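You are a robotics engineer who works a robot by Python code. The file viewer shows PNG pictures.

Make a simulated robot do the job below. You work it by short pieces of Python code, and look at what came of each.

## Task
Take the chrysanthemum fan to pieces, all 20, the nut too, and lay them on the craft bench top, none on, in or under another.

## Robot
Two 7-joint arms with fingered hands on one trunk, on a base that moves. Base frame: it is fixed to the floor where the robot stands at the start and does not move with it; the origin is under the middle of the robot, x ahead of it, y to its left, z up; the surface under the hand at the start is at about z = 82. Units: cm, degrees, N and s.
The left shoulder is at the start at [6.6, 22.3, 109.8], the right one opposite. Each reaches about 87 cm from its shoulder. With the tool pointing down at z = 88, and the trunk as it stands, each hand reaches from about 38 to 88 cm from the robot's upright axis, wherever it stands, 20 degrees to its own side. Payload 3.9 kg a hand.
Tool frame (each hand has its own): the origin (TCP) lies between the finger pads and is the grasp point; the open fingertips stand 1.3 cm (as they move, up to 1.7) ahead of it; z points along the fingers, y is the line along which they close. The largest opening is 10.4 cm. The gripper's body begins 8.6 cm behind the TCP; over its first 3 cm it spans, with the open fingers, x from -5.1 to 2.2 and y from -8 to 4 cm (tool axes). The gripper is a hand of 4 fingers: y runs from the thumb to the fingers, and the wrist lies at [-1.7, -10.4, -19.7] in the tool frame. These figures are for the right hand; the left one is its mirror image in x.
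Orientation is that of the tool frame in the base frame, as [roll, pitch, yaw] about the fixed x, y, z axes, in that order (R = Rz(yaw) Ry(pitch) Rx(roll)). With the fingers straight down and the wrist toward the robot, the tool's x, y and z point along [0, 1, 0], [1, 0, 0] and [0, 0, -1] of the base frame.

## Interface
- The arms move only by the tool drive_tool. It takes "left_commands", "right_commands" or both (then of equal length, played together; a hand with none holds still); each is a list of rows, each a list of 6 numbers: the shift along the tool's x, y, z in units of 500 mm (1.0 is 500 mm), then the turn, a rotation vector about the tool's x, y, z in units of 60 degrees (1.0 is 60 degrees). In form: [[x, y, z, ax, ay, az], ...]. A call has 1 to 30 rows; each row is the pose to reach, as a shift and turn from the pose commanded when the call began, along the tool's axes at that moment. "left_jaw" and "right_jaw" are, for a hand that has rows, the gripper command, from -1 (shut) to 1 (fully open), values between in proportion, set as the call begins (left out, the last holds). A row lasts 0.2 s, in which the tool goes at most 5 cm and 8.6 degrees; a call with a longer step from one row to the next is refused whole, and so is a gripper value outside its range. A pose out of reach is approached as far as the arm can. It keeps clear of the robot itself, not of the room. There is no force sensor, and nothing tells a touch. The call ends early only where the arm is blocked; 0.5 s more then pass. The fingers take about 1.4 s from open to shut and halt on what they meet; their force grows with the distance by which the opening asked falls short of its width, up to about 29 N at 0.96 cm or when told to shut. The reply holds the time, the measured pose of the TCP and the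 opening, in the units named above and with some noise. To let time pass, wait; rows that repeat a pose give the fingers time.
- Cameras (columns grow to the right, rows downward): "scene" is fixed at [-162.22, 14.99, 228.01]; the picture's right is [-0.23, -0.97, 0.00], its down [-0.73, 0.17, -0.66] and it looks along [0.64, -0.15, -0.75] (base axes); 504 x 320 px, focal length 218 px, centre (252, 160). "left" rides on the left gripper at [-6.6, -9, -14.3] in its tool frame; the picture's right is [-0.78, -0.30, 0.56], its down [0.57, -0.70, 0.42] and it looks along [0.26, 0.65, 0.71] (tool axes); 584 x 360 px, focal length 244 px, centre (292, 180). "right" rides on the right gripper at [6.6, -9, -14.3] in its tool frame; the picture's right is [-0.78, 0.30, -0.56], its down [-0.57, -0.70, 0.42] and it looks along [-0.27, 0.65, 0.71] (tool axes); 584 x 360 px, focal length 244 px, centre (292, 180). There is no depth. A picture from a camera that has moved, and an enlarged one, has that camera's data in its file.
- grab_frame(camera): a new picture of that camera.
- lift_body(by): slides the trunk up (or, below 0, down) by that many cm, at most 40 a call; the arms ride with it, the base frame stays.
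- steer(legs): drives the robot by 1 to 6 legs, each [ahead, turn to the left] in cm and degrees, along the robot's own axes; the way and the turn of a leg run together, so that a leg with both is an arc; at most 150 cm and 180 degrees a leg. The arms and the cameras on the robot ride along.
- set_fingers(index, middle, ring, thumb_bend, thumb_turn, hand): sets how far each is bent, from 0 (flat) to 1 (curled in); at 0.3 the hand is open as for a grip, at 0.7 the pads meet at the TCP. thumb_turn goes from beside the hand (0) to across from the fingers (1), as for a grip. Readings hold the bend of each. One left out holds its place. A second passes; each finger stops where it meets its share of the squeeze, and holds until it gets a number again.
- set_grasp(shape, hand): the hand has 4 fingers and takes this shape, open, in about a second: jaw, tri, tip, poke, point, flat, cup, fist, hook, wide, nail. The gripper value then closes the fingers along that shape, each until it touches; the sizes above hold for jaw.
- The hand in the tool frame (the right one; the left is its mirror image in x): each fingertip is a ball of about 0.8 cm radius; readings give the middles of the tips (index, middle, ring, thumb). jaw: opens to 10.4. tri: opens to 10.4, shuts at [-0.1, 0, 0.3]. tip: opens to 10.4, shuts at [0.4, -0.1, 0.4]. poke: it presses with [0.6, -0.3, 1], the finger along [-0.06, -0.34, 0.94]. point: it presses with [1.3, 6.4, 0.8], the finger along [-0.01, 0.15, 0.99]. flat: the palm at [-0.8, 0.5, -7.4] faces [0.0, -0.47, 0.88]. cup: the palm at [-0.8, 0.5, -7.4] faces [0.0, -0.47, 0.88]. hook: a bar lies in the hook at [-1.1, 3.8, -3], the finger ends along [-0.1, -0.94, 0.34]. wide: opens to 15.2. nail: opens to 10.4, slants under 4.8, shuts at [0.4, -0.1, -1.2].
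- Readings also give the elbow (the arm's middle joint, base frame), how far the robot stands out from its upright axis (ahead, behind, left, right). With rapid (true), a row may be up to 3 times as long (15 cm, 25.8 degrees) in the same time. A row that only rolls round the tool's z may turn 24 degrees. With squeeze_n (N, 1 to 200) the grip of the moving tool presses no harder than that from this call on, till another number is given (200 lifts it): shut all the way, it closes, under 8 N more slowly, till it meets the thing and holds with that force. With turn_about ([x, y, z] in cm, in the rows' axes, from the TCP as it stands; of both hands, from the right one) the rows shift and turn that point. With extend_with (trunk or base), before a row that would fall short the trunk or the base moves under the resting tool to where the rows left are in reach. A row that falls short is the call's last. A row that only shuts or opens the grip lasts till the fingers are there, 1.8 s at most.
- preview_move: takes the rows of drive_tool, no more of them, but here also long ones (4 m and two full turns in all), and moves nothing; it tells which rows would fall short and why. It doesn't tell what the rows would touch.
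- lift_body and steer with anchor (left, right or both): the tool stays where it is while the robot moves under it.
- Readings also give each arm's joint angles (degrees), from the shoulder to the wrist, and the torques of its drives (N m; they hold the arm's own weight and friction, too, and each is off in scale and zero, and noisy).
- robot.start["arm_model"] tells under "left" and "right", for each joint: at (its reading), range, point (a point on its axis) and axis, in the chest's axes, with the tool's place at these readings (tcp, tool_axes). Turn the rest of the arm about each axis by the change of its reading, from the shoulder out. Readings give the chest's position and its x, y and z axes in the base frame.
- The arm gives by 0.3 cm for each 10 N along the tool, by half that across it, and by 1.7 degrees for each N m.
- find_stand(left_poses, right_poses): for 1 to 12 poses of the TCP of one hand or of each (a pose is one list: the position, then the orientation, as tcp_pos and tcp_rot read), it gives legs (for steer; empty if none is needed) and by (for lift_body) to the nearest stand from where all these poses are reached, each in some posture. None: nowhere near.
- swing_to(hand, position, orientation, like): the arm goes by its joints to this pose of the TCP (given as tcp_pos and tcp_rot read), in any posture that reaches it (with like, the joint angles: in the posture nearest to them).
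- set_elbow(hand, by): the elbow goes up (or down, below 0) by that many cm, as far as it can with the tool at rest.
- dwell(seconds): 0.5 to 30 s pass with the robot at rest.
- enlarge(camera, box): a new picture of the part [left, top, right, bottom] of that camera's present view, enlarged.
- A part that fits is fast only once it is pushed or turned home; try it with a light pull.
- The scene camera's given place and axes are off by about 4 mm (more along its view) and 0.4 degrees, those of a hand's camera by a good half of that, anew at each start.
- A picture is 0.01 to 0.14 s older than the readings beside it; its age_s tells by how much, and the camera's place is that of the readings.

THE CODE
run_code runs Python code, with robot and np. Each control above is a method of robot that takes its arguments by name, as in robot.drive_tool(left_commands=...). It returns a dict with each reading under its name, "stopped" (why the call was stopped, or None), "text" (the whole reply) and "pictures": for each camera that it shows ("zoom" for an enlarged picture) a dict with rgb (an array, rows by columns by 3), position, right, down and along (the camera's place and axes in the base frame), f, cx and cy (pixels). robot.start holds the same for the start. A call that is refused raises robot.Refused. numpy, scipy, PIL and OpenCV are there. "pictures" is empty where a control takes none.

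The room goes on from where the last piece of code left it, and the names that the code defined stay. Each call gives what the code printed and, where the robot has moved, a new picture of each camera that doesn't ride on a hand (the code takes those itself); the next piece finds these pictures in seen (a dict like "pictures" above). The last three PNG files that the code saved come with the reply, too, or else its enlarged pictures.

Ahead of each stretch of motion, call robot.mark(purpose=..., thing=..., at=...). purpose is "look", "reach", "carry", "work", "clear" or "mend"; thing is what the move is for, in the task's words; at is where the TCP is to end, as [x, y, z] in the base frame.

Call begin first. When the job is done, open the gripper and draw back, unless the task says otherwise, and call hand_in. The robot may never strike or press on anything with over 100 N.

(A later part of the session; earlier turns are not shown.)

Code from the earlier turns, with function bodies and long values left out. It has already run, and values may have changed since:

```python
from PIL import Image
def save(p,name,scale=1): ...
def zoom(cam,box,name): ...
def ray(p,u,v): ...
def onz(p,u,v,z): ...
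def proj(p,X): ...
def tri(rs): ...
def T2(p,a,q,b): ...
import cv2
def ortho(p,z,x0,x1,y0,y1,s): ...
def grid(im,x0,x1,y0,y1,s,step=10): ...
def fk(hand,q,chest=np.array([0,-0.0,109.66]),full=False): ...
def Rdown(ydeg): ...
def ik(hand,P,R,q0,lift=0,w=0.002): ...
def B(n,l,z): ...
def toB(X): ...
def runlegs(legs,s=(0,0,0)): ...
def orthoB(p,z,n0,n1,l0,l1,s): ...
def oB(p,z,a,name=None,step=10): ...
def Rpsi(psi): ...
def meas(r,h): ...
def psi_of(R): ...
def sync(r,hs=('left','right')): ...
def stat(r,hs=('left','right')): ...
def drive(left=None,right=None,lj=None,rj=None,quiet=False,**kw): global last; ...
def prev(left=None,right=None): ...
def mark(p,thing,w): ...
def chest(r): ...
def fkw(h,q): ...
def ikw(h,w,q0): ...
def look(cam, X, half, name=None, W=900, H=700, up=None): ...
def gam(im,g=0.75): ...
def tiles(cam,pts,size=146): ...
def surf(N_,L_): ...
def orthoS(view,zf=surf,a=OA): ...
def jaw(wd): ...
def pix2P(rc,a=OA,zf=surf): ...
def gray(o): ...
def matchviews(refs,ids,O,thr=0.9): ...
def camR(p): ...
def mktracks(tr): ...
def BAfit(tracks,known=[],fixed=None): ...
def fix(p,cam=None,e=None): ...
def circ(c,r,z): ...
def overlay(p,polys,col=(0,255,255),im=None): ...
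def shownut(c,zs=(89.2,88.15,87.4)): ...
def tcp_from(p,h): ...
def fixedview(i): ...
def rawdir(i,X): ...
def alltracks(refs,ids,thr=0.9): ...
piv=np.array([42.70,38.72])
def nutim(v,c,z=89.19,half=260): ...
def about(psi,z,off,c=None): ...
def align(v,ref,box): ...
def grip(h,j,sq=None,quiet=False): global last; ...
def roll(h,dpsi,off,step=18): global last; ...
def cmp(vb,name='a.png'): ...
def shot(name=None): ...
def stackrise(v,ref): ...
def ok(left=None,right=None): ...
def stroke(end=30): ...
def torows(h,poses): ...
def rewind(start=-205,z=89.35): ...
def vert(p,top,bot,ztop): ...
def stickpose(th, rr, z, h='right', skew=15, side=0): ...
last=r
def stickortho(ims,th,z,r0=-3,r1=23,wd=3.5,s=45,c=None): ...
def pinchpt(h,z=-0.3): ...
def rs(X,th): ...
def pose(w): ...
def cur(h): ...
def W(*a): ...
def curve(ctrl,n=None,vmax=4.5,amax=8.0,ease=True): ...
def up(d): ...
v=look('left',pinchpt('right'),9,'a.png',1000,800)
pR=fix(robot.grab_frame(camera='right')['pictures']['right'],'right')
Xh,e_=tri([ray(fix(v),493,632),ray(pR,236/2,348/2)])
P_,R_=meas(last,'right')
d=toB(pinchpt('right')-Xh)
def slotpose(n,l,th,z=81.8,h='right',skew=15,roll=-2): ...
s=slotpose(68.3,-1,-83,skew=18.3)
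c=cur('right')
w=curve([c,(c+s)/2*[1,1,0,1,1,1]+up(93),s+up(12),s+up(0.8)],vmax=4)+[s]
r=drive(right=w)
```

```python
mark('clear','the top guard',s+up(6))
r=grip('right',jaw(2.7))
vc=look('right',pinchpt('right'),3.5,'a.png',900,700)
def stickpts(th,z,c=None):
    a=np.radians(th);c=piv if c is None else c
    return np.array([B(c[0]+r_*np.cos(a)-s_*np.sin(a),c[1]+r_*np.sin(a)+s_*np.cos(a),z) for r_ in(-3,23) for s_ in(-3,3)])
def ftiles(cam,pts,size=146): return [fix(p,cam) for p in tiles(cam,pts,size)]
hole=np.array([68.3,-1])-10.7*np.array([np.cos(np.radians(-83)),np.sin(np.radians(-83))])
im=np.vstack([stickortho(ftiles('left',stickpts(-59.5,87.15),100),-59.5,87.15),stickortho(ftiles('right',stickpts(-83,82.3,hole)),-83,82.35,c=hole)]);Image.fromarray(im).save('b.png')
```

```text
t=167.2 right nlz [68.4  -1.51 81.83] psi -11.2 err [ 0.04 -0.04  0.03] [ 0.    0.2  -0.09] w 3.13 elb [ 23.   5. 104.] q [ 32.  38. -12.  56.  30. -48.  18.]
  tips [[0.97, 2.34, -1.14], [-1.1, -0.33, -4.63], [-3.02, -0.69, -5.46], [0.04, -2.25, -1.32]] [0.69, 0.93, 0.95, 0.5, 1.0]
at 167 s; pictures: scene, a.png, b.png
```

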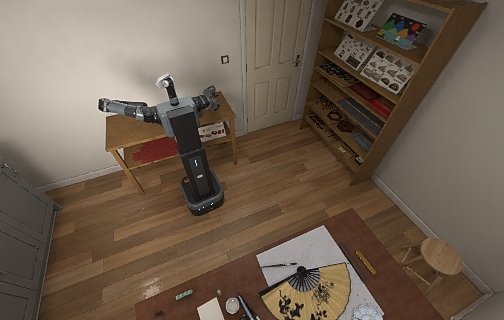

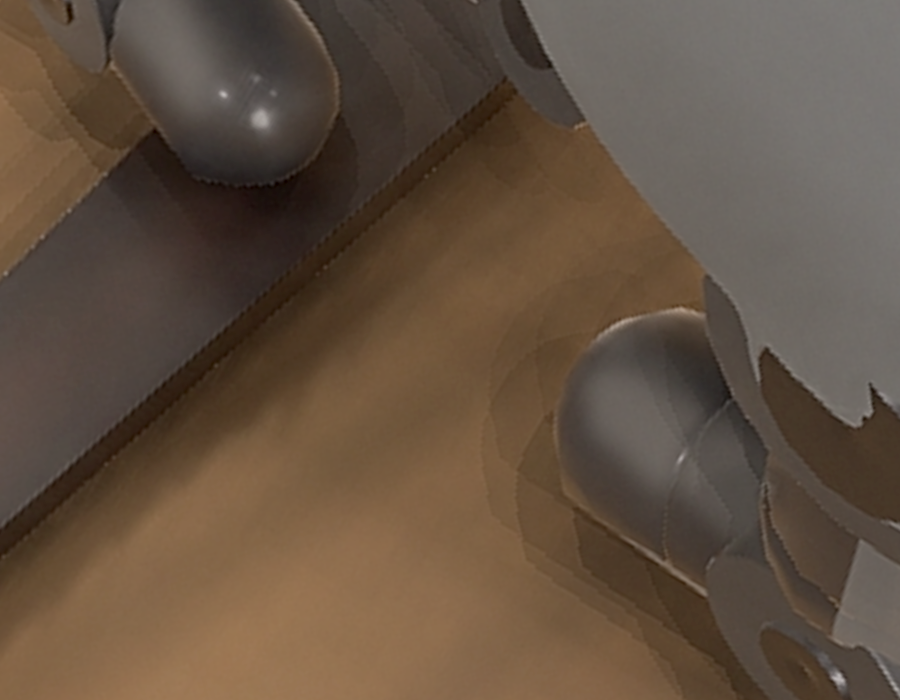

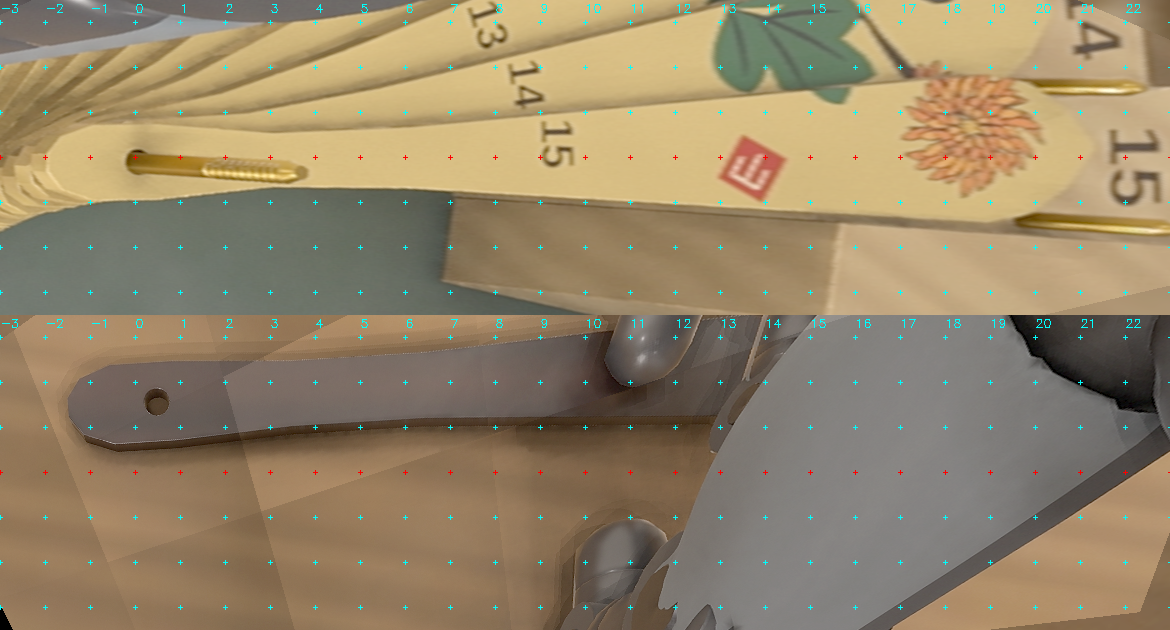

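```python
mark('mend','the top guard',s+up(1.3))
c=cur('right');r=drive(right=[c+up(0.6),c+up(1.3)]);print(r['right_fingertips'])
v0=look('right',pinchpt('right'),4,None,600,600)
r=robot.set_fingers(index=0.6,hand='right');last=r;stat(r,['right']);print(r['right_fingertips'],r['right_bend'])
vc=look('right',pinchpt('right'),4,None,600,600)
Image.fromarray(gam(np.hstack([v0['rgb'],vc['rgb']]),.6)).save('a.png')
Image.fromarray(stickortho(ftiles('right',stickpts(-83,82.3,hole)),-83,82.35,c=hole,wd=4.5)).save('b.png')
```

```text
t=168.1 right nlz [68.3  -1.35 83.05] psi -11.3 err [-0.06  0.12 -0.05] [-0.1  0.1  0. ] w 2.9 elb [ 23.   5. 105.] q [ 31.  38. -12.  58.  30. -50.  18.]
[[0.85, 2.06, -1.22], [-1.1, -0.33, -4.63], [-3.02, -0.69, -5.46], [0.04, -2.25, -1.32]]
t=169.4 right nlz [68.31 -1.35 83.05] psi -11.0 err [-0.05  0.12 -0.05] [-0.1   0.21 -0.29] w 2.64 elb [ 23.   5. 105.] q [ 31.  38. -12.  58.  30. -50.  18.]
[[0.92, 1.81, -1.22], [-1.1, -0.33, -4.63], [-3.02, -0.69, -5.46], [0.04, -2.25, -1.32]] [0.72, 0.93, 0.95, 0.5, 1.0]
at 169 s; pictures: scene, a.png, b.png
```

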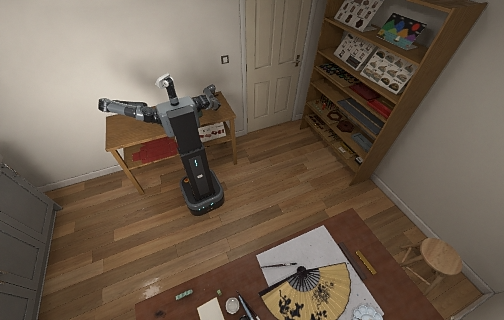

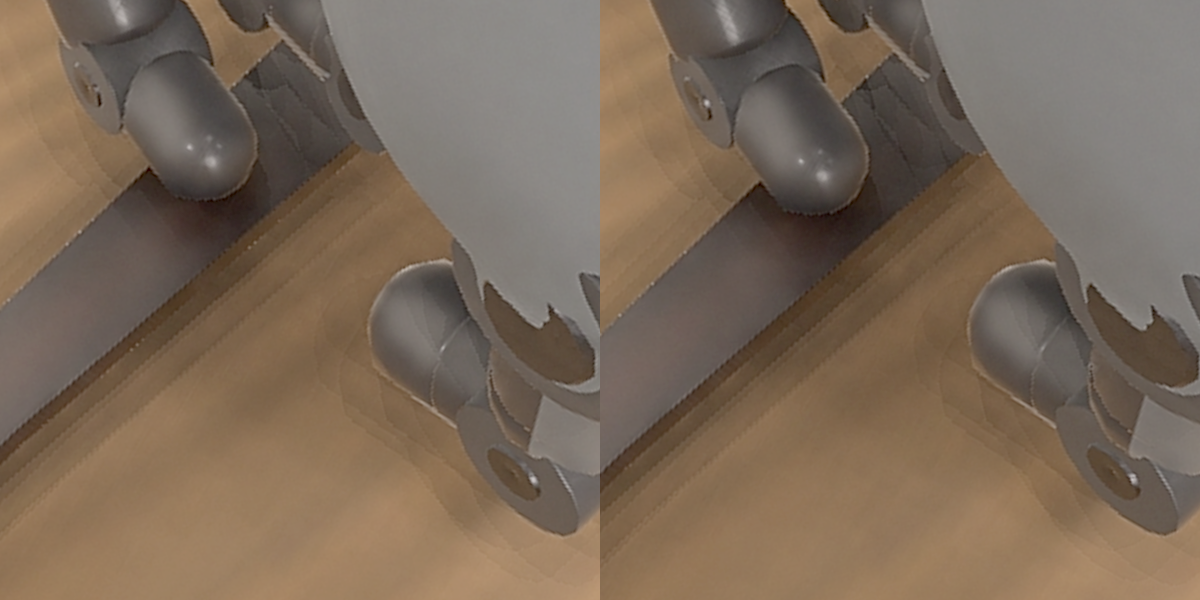

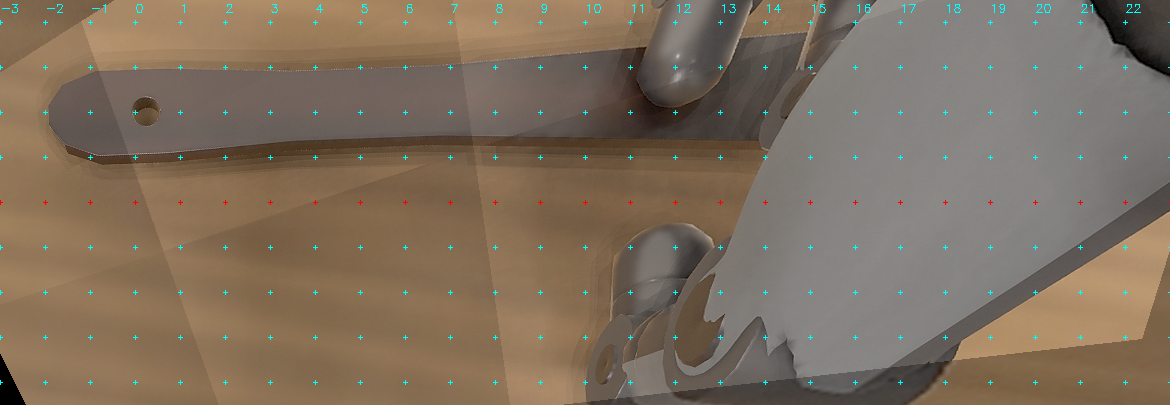

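```python
r=robot.set_fingers(index=0.45,hand='right');last=r;stat(r,['right']);print(r['right_fingertips'],r['right_bend'])
def idxpt(h,i=0):
    P,R=meas(last,h);return P+R@np.array(last[h+'_fingertips'][i])
vc=look('right',idxpt('right'),4,None,800,700);v=look('left',idxpt('right'),5,None,800,700)
Image.fromarray(gam(np.hstack([vc['rgb'][:,100:700],v['rgb'][:,100:700]]),.6)).save('a.png')
```

```text
t=170.7 right nlz [68.31 -1.35 83.04] psi -11.0 err [-0.05  0.12 -0.06] [-0.1   0.21 -0.29] w 3.52 elb [ 23.   5. 105.] q [ 31.  38. -12.  58.  30. -50.  18.]
[[0.89, 2.66, -0.94], [-1.1, -0.33, -4.63], [-3.02, -0.69, -5.46], [-0.02, -2.29, -1.4]] [0.64, 0.93, 0.95, 0.5, 1.0]
at 171 s; pictures: scene, a.png
```

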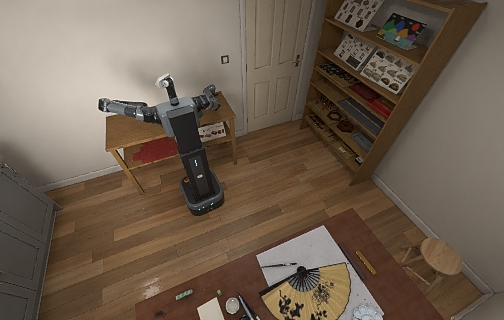

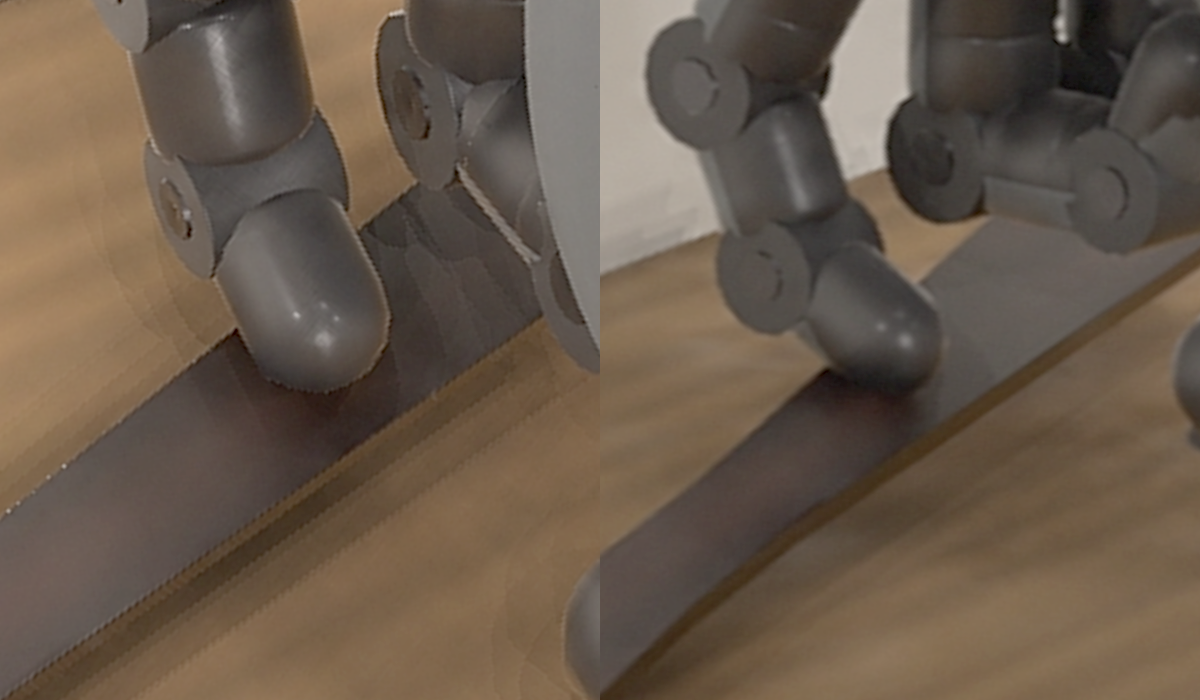

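```python
r=robot.set_fingers(index=0.36,hand='right');last=r;stat(r,['right']);print(r['right_fingertips'],r['right_bend'])
vc=look('right',idxpt('right'),4,None,800,700);v=look('left',idxpt('right'),5,None,800,700)
Image.fromarray(gam(np.hstack([vc['rgb'][:,100:700],v['rgb'][:,100:700]]),.6)).save('a.png')
```

```text
t=171.9 right nlz [68.31 -1.35 83.05] psi -11.0 err [-0.05  0.12 -0.05] [-0.1   0.21 -0.29] w 3.85 elb [ 23.   5. 105.] q [ 31.  38. -12.  58.  30. -50.  18.]
[[0.95, 3.01, -0.69], [-1.1, -0.33, -4.63], [-3.02, -0.69, -5.46], [-0.02, -2.29, -1.4]] [0.59, 0.93, 0.95, 0.48, 1.0]
at 172 s; pictures: scene, a.png
```

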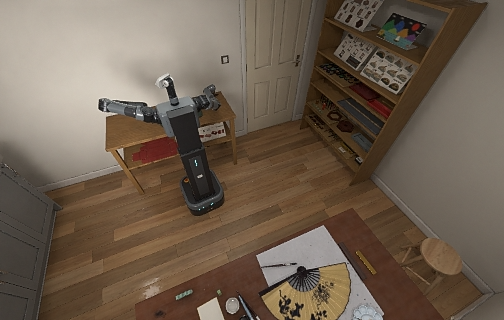

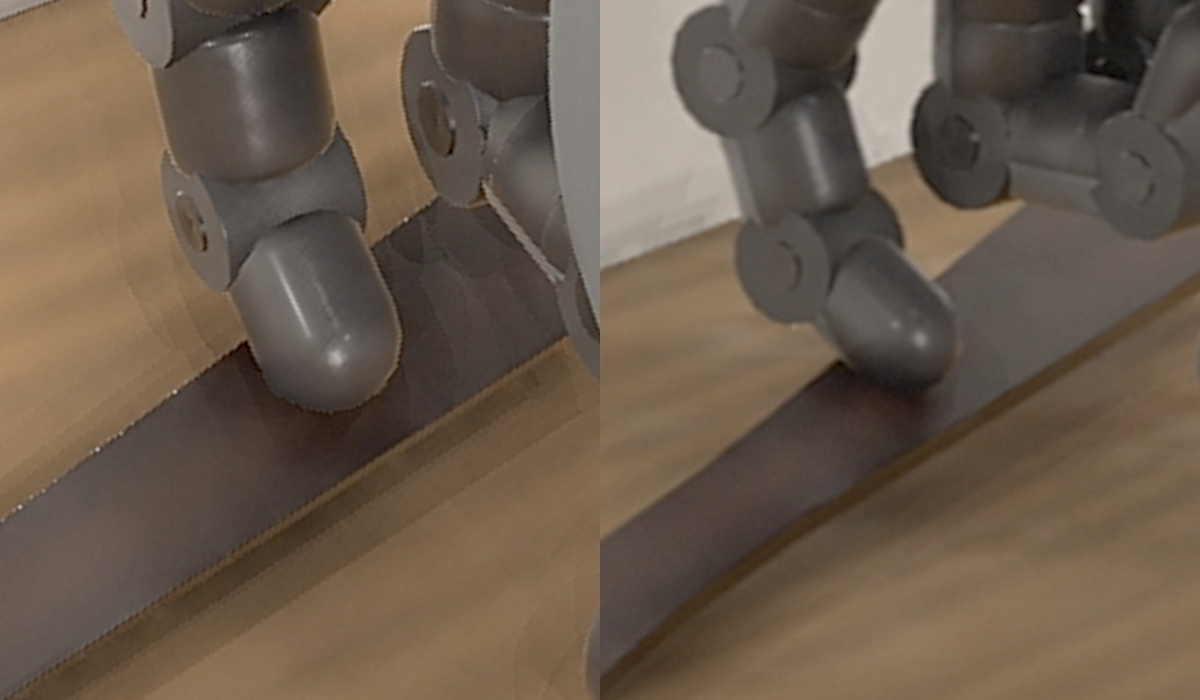

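```python
r=robot.set_fingers(index=0.15,hand='right');last=r;stat(r,['right']);print(r['right_fingertips'],r['right_bend'])
vc=look('right',idxpt('right'),4,None,800,700);v=look('left',idxpt('right'),5,None,800,700)
Image.fromarray(gam(np.hstack([vc['rgb'][:,100:700],v['rgb'][:,100:700]]),.6)).save('a.png')
```

```text
t=173.3 right nlz [68.3  -1.35 83.05] psi -11.1 err [-0.06  0.12 -0.05] [ 0.1   0.21 -0.19] w 4.66 elb [ 23.   5. 105.] q [ 31.  38. -12.  58.  30. -50.  18.]
[[1.08, 3.86, -0.69], [-1.1, -0.33, -4.63], [-3.02, -0.69, -5.46], [-0.02, -2.29, -1.4]] [0.51, 0.93, 0.95, 0.44, 1.0]
at 174 s; pictures: scene, a.png
```

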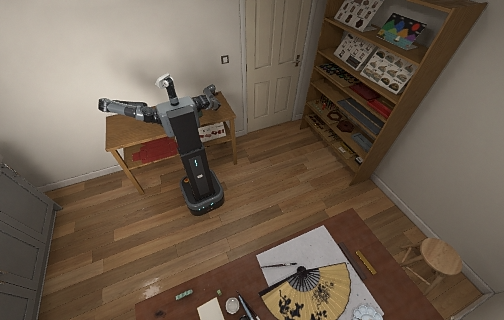

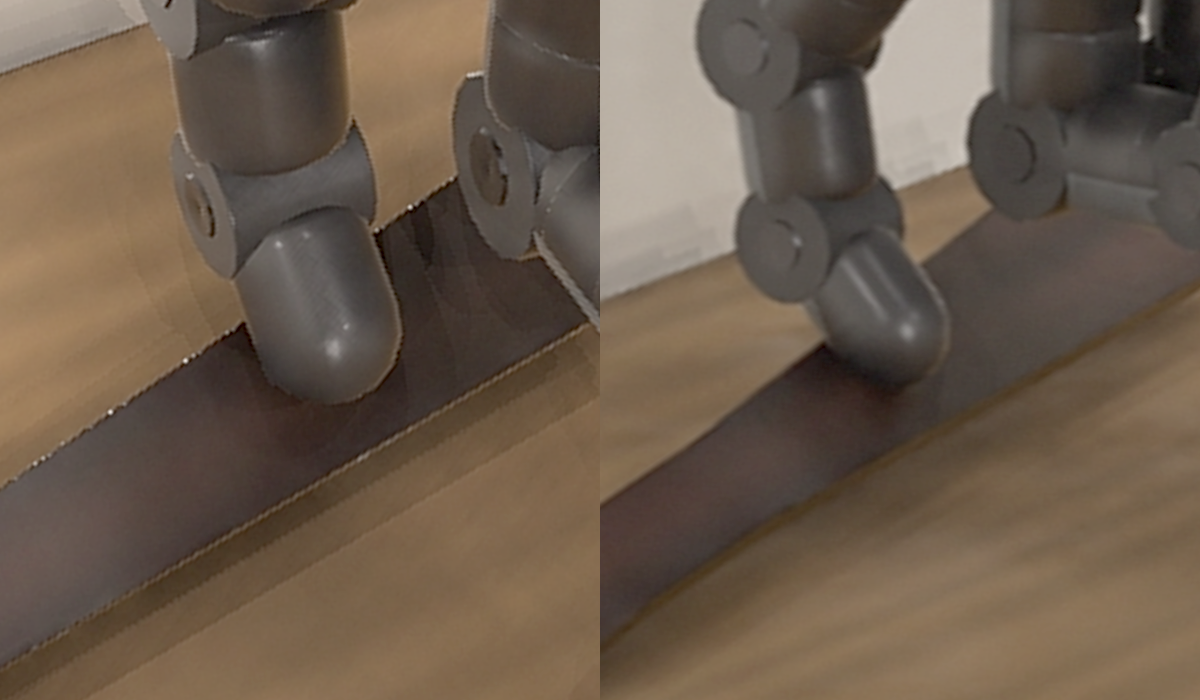

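```python
c=cur('right');r=drive(right=[c+up(-0.35),c+up(-0.7)]);print(r['right_fingertips'],r['right_bend'])
vc=look('right',idxpt('right'),4,None,800,700);v=look('left',idxpt('right'),5,None,800,700)
Image.fromarray(gam(np.hstack([vc['rgb'][:,100:700],v['rgb'][:,100:700]]),.6)).save('a.png')
```

```text
t=176.6 right nlz [68.19 -1.43 82.65] psi -11.1 err [-0.17  0.04  0.25] [-0.2   0.31 -0.19] w 6.54 elb [ 23.   6. 104.] q [ 31.  38. -12.  57.  30. -49.  18.]
[[1.16, 5.64, -0.89], [-1.1, -0.33, -4.63], [-3.02, -0.69, -5.46], [0.03, -2.2, -1.33]] [0.36, 0.93, 0.95, 0.45, 1.0]
at 177 s; pictures: scene, a.png
```

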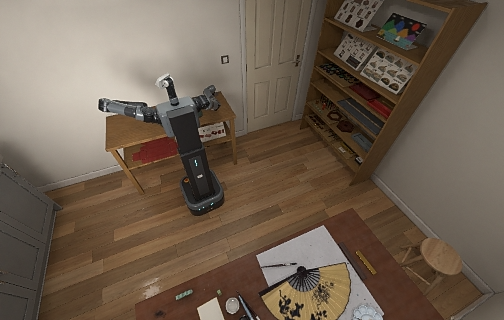

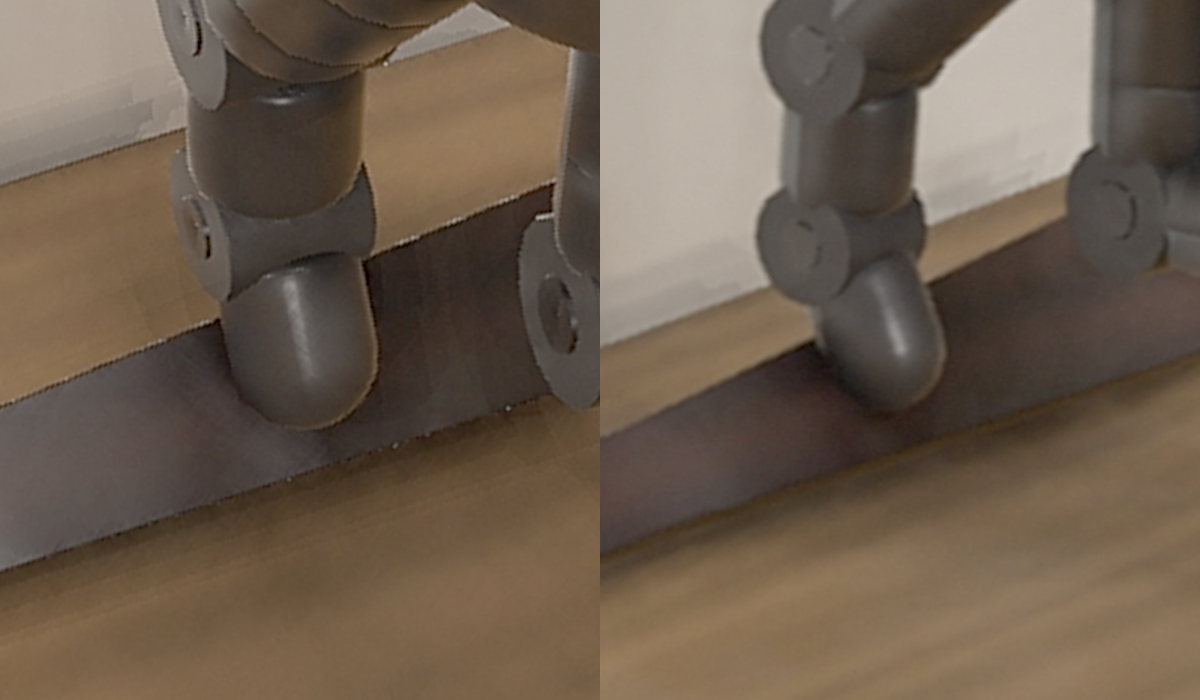

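```python
v=look('left',idxpt('right'),14,None,1100,600);Image.fromarray(gam(v['rgb'],.6)).save('a.png')
p=robot.grab_frame(camera='right')['pictures']['right'];Image.fromarray(cv2.resize(gam(p['rgb'],.55),None,fx=2,fy=2,interpolation=cv2.INTER_CUBIC)).save('r.png')
zs=robot.enlarge(camera='scene',box=[190,85,240,117])['pictures']['zoom'];save(zs,'c.png',2)
print(last['text'])
```

```text
clock: 176.6
left_tcp_pos: [23.27, 67.38, 91.97]
left_tcp_rot: [-179.9, 0.2, 22.5]
left_gripper_width: 2.68
left_shape: nail
left_bend: [0.71, 0.93, 0.95, 0.5, 1.0]
left_fingertips: [[-0.82, 1.99, -1.17], [1.09, -0.21, -4.61], [3.03, -0.69, -5.48], [-0.11, -2.18, -1.27]]
left_joint angles: [102.3, 86.5, -122.3, 131.2, 123.5, -26.6, -51.8]
left_joint torques: [8.46, -0.87, 8.65, 0.08, -0.66, 0.41, 0.1]
left_elbow: [-4.07, 89.8, 133.31]
right_tcp_pos: [67.33, 10.9, 82.65]
right_tcp_rot: [177.8, -0.3, 89.3]
right_gripper_width: 6.54
right_shape: fingers
right_bend: [0.36, 0.93, 0.95, 0.45, 1.0]
right_fingertips: [[1.16, 5.64, -0.89], [-1.1, -0.33, -4.63], [-3.02, -0.69, -5.46], [0.03, -2.2, -1.33]]
right_joint angles: [31.1, 37.9, -12.0, 57.4, 29.8, -49.4, 18.2]
right_joint torques: [15.71, 9.25, 4.59, 5.77, -0.55, 0.74, -0.07]
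right_elbow: [21.22, 9.56, 104.18]
right joints allow a turn about the tool's z of: [70.0, -40.0]
trunk travel left (down, up): [-67.4, 26.6]
robot x, y, heading: [-12.95, 39.48, 15.3]
stands out: [77.2, 23.6, 54.2, 54.2]
chest position: [-12.63, 39.42, 122.15]
chest axes: [[0.964, 0.266, 0.0003], [-0.266, 0.964, -0.0001], [-0.0004, 0.0, 1.0]]
at 177 s; pictures: a.png, r.png, c.png
```

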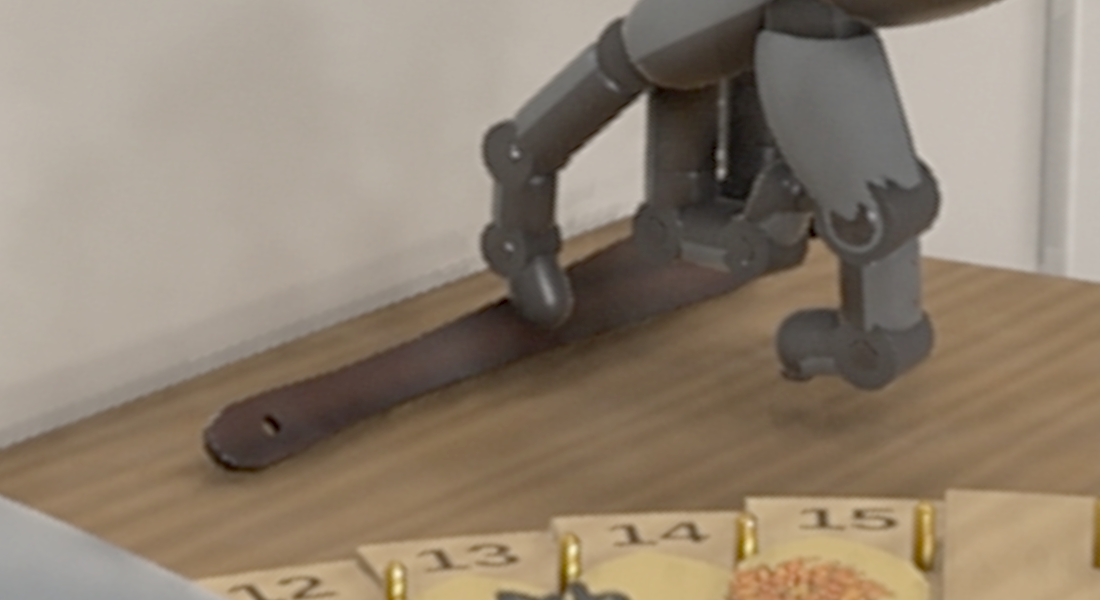

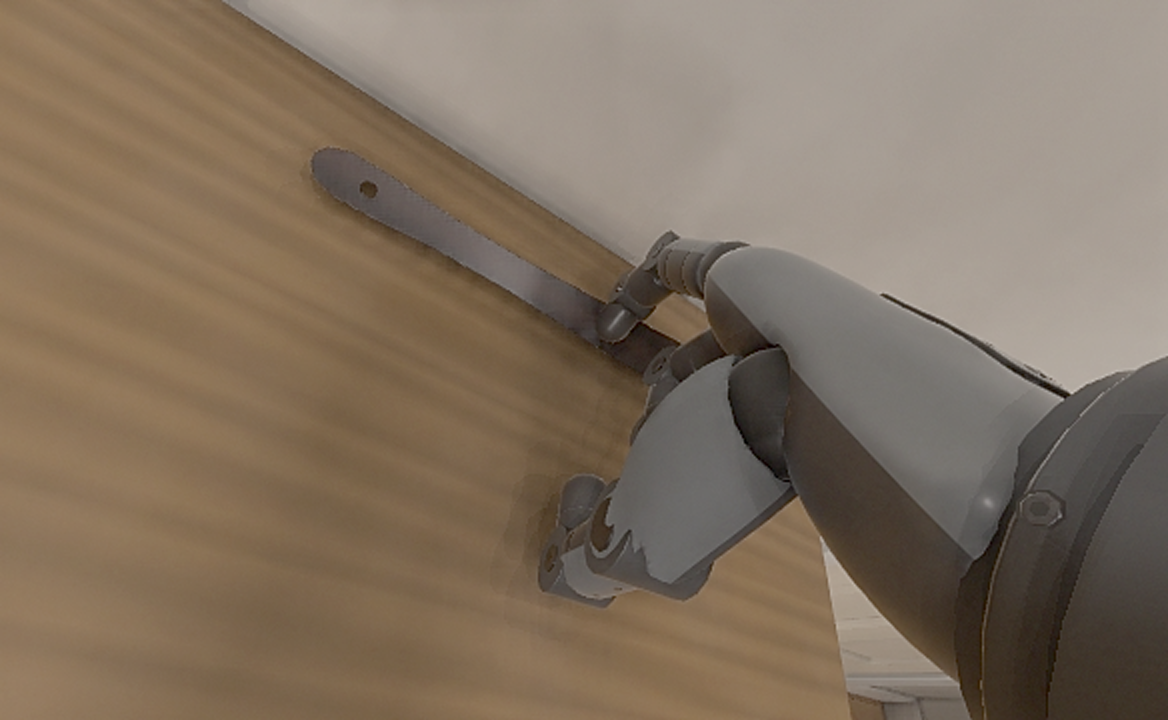

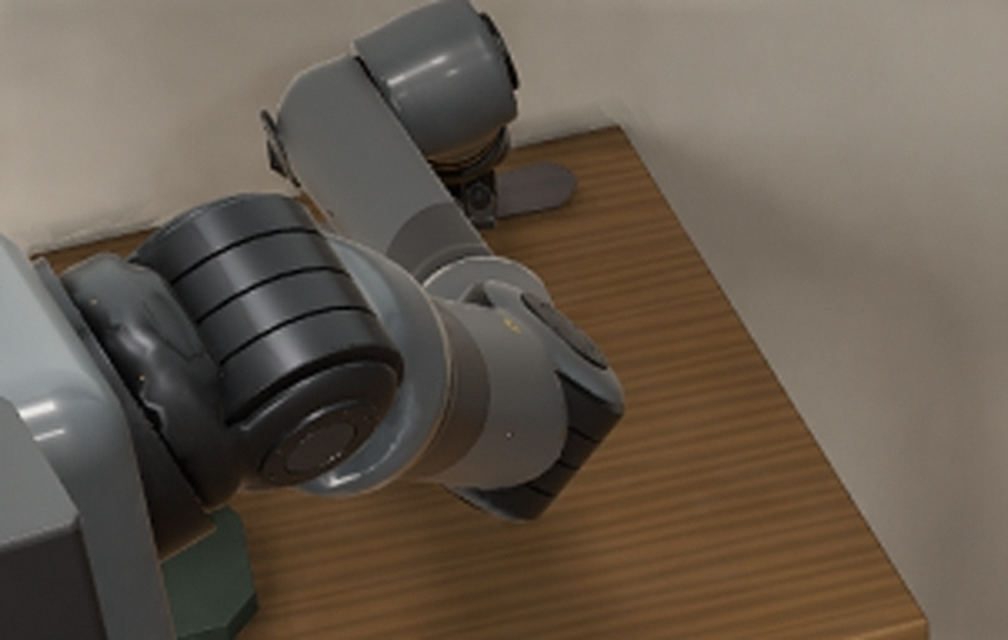

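```python
c=cur('right');r=drive(right=[c+[0.25,-0.05,-0.4,0,0,0],c+[0.5,-0.1,-0.8,0,0,0]]);print(r['right_fingertips'],r['right_bend'],r['right_joint torques'])
vc=look('right',idxpt('right'),4,None,800,700);v=look('left',idxpt('right'),5,None,800,700)
Image.fromarray(gam(np.hstack([vc['rgb'][:,100:700],v['rgb'][:,100:700]]),.6)).save('a.png')
```

```text
t=177.5 right nlz [68.93 -1.51 82.29] psi -11.1 err [0.07 0.06 0.69] [-1.2   0.41 -0.18] w 6.24 elb [ 23.   6. 105.] q [ 33.  37. -12.  54.  30. -47.  17.]
[[1.29, 5.37, -0.78], [-1.1, -0.33, -4.63], [-3.02, -0.69, -5.46], [-0.03, -2.31, -1.25]] [0.38, 0.93, 0.95, 0.45, 1.0] [12.6, 6.37, 2.03, 2.96, -0.03, -0.09, -0.25]
at 178 s; pictures: scene, a.png
```

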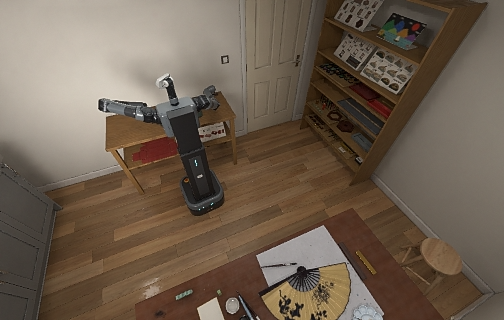

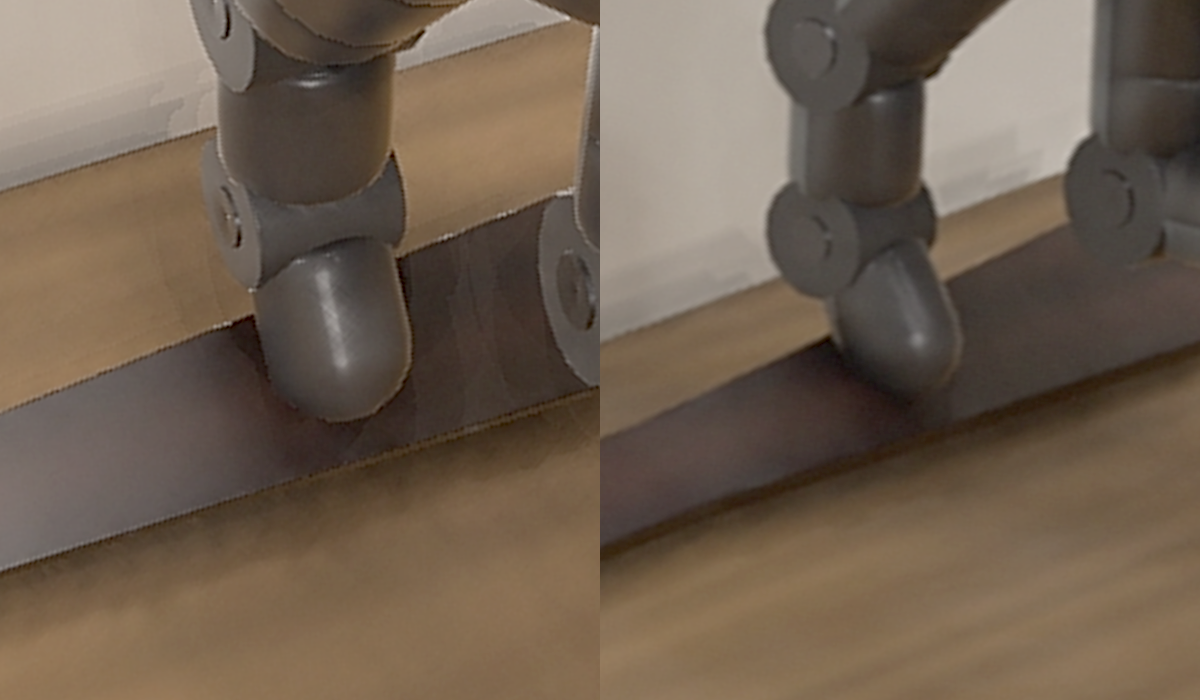

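```python
c=cur('right');r=drive(right=[c+up(0.7),c+up(1.4)],squeeze_n=16);print(r['right_fingertips'],r['right_bend'])
r=robot.set_fingers(index=0.66,hand='right');last=r;print(r['right_fingertips'],r['right_bend'])
r=robot.set_fingers(middle=0.82,ring=0.77,hand='left');last=r;print(r['left_fingertips'],r['left_bend']);print(r['right_fingertips'],r['right_bend'])
v=look('left',idxpt('right'),14,None,1100,600);Image.fromarray(gam(v['rgb'],.6)).save('a.png')
p=robot.grab_frame(camera='right')['pictures']['right'];Image.fromarray(cv2.resize(gam(p['rgb'],.55),None,fx=2,fy=2,interpolation=cv2.INTER_CUBIC)).save('r.png')
```

```text
t=178.4 right nlz [68.77 -1.69 82.97] psi -11.0 err [-0.08 -0.12 -0.03] [-0.1   0.21 -0.29] w 6.24 elb [ 23.   6. 105.] q [ 33.  38. -12.  56.  30. -50.  17.]
[[1.2, 5.4, -0.71], [-1.1, -0.33, -4.63], [-3.02, -0.69, -5.46], [-0.03, -2.31, -1.25]] [0.38, 0.93, 0.95, 0.44, 1.0]
[[1.2, 5.56, -0.49], [-1.1, -0.33, -4.63], [-3.02, -0.69, -5.46], [-0.02, -2.16, -1.36]] [0.37, 0.93, 0.95, 0.47, 1.0]
[[-0.82, 1.99, -1.17], [1.19, -0.5, -4.5], [2.93, -0.61, -4.74], [-0.11, -2.18, -1.27]] [0.71, 0.92, 0.92, 0.5, 1.0]
[[1.2, 5.56, -0.49], [-1.1, -0.33, -4.63], [-3.02, -0.69, -5.46], [-0.02, -2.16, -1.36]] [0.37, 0.93, 0.95, 0.47, 1.0]
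at 181 s; pictures: scene, a.png, r.png
```

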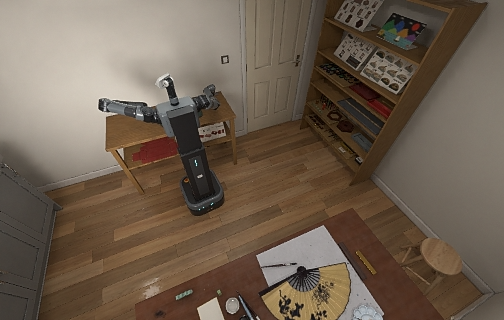

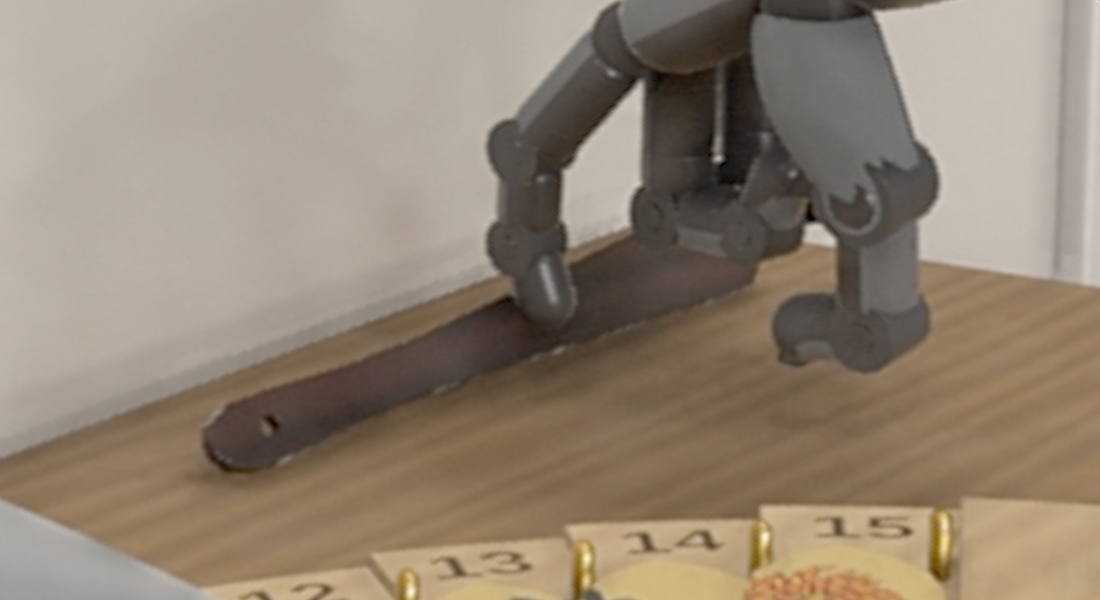

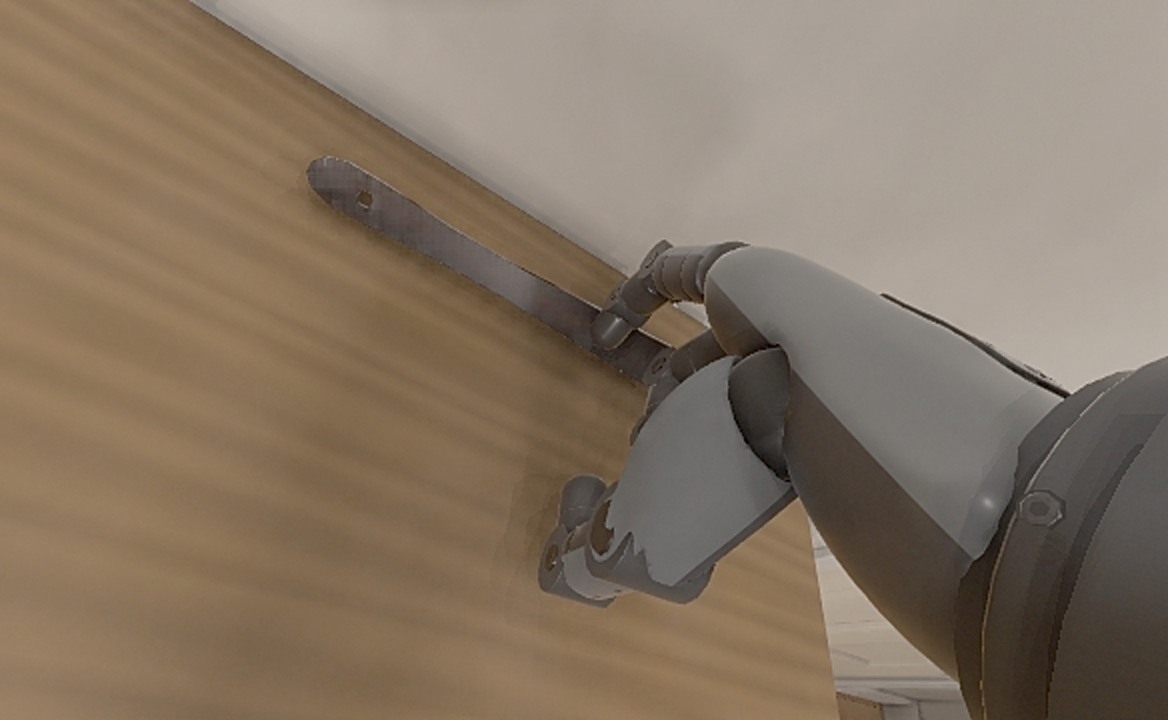

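```python
r=robot.drive_tool(left_commands=[[0.]*6],squeeze_n=200);last=r;print(r['clock'],r['left_fingertips'],r['left_bend'])
r=robot.set_fingers(middle=0.82,ring=0.77,hand='left');last=r;print(r['text'])
Pl,Rl=meas(last,'left');v=look('left',Pl+[0,0,2],6,'a.png',800,700)
```

```text
181.5 [[-0.82, 1.99, -1.17], [1.15, -0.97, -3.64], [2.9, -0.92, -3.95], [-0.11, -2.18, -1.27]] [0.71, 0.89, 0.88, 0.5, 1.0]
clock: 182.8
left_tcp_pos: [23.13, 67.26, 92.01]
left_tcp_rot: [180.0, 0.3, 22.6]
left_gripper_width: 2.73
left_shape: fingers
left_bend: [0.71, 0.82, 0.8, 0.5, 1.0]
left_fingertips: [[-0.82, 1.99, -1.17], [1.08, -1.1, -2.12], [2.96, -0.89, -2.2], [-0.11, -2.18, -1.27]]
left_joint angles: [102.3, 86.5, -122.3, 131.2, 123.5, -26.6, -51.8]
left_joint torques: [8.48, -0.67, 8.94, 0.14, -0.66, 0.38, 0.05]
left_elbow: [-4.07, 89.8, 133.31]
right_tcp_pos: [67.98, 10.86, 83.03]
right_tcp_rot: [178.0, -0.1, 89.3]
right_gripper_width: 6.34
right_shape: fingers
right_bend: [0.37, 0.93, 0.95, 0.47, 1.0]
right_fingertips: [[1.2, 5.56, -0.49], [-1.1, -0.33, -4.63], [-3.02, -0.69, -5.46], [-0.02, -2.16, -1.36]]
right_joint angles: [32.8, 37.9, -12.2, 55.6, 30.4, -49.6, 17.4]
right_joint torques: [17.52, 10.22, 5.21, 6.26, -0.72, 0.88, -0.1]
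right_elbow: [21.96, 9.8, 104.91]
trunk travel left (down, up): [-67.4, 26.6]
robot x, y, heading: [-12.95, 39.48, 15.3]
stands out: [77.5, 23.6, 54.2, 54.4]
chest position: [-12.49, 39.42, 122.16]
chest axes: [[0.9639, 0.2661, -0.0002], [-0.2661, 0.9639, 0.0], [0.0002, 0.0, 1.0]]
at 183 s; pictures: scene, a.png
```

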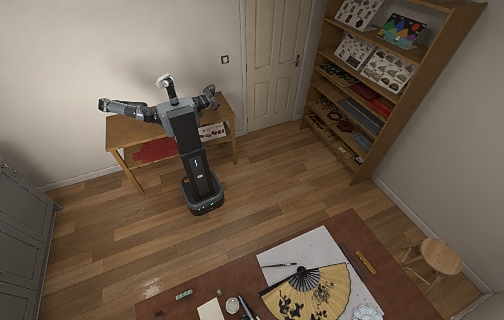

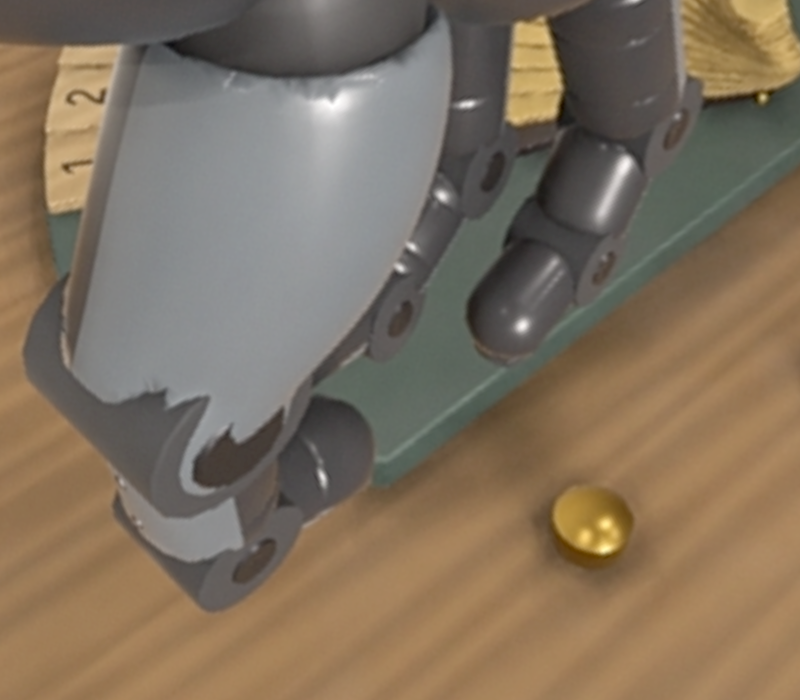

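```python
c=cur('right');c[2]=84.3;c[4]=0;c[0]=69.3
r=drive(right=[cur('right')+up(0.7),c],squeeze_n=200)
r=grip('right',jaw(0.9))
v=look('left',idxpt('right'),14,None,1100,600);Image.fromarray(gam(v['rgb'],.6)).save('a.png')
p=robot.grab_frame(camera='right')['pictures']['right'];Image.fromarray(cv2.resize(gam(p['rgb'],.55),None,fx=2,fy=2,interpolation=cv2.INTER_CUBIC)).save('r.png')
```

```text
t=183.7 right nlz [69.16 -1.73 84.24] psi -11.2 err [-0.14 -0.16 -0.06] [ 0.   0.1 -0.1] w 6.34 elb [ 24.   6. 106.] q [ 36.  38. -12.  53.  32. -52.  16.]
t=185.8 right nlz [69.14 -1.73 84.21] psi -11.2 err [-0.16 -0.16 -0.09] [ 0.   0.1 -0.1] w 0.84 elb [ 24.   6. 106.] q [ 36.  38. -12.  53.  32. -52.  16.]
  tips [[0.84, 1.12, -1.2], [-1.08, -0.36, -4.64], [-3.02, -0.69, -5.46], [0.17, -1.26, -1.39]] [0.74, 0.93, 0.95, 0.5, 1.0]
at 186 s; pictures: scene, a.png, r.png
```

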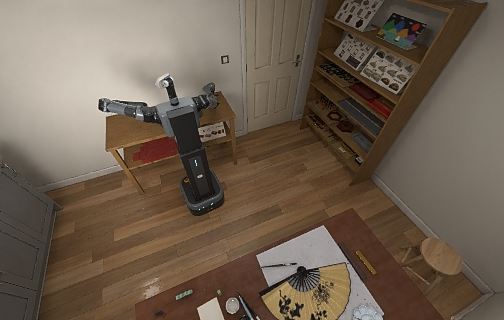

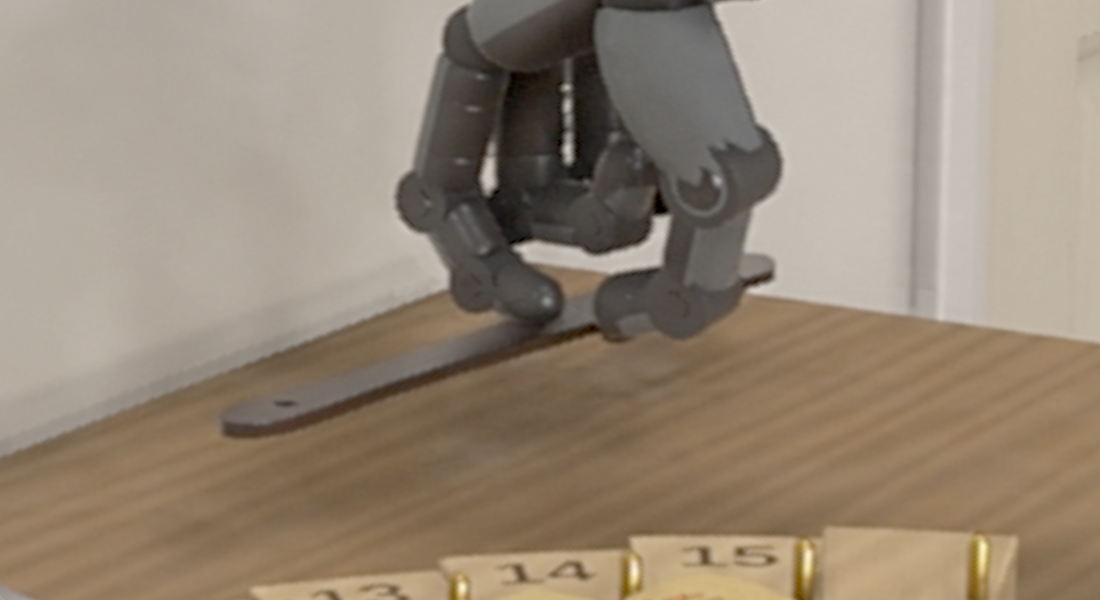

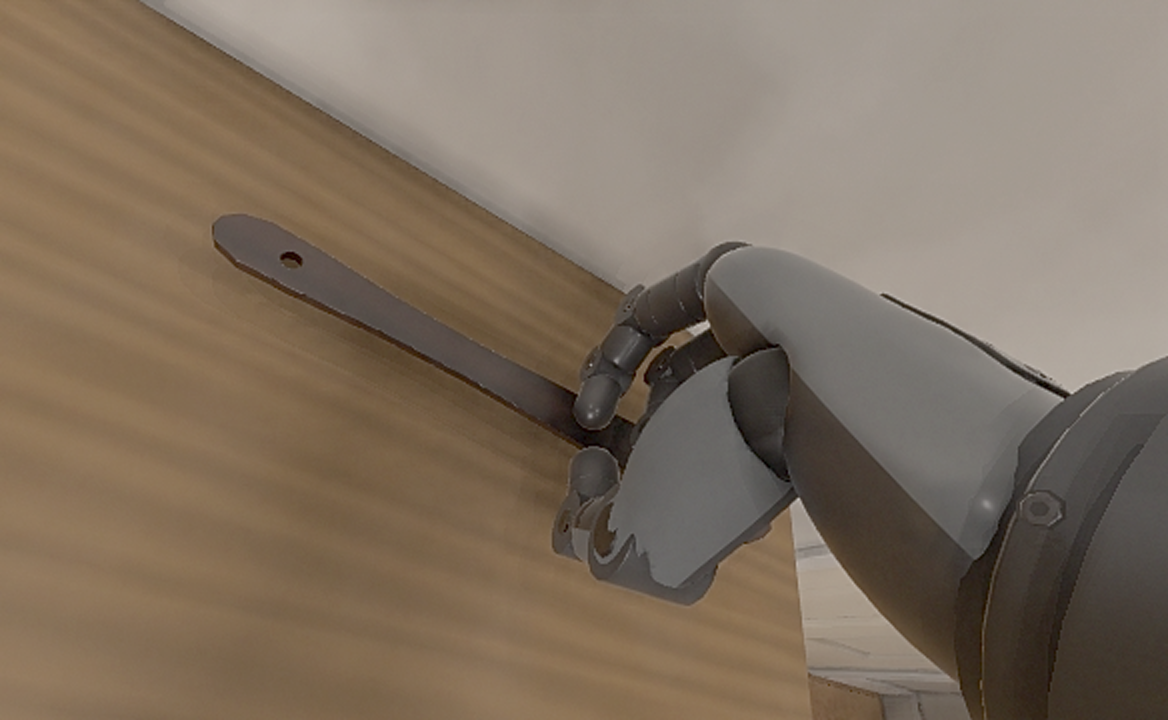

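```python
tg=W(69.6,-1.5,81.85,4,0)
r=drive(right=curve([cur('right'),tg+up(1.0),tg],vmax=1),squeeze_n=24)
r=robot.set_fingers(middle=0.72,ring=0.72,thumb_bend=0.55,hand='right');last=r;stat(r,['right']);print(r['right_fingertips'],r['right_bend'])
v=look('left',idxpt('right'),6,None,1000,600);Image.fromarray(gam(v['rgb'],.6)).save('a.png')
vc=look('right',idxpt('right'),4,None,800,700);Image.fromarray(gam(vc['rgb'],.6)).save('b.png')
```

```text
t=186.9 right nlz [69.67 -1.57 81.81] psi 4.1 err [ 0.07 -0.07 -0.04] [-0.1  0.1 -0.1] w 0.9 elb [ 26.   7. 108.] q [ 41.  38. -13.  42.  49. -48. -12.]
t=188.2 right nlz [69.91 -1.16 83.04] psi 4.1 err [0.31 0.34 1.19] [-0.4  0.1 -0.1] w 2.94 elb [ 26.   7. 108.] q [ 42.  39. -13.  42.  49. -48. -11.]
[[0.77, 1.21, -1.23], [-1.11, -0.47, -3.09], [-2.95, -0.67, -3.75], [-0.45, -2.88, -0.12]] [0.74, 0.85, 0.86, 0.45, 1.0]
at 188 s; pictures: scene, a.png, b.png
```

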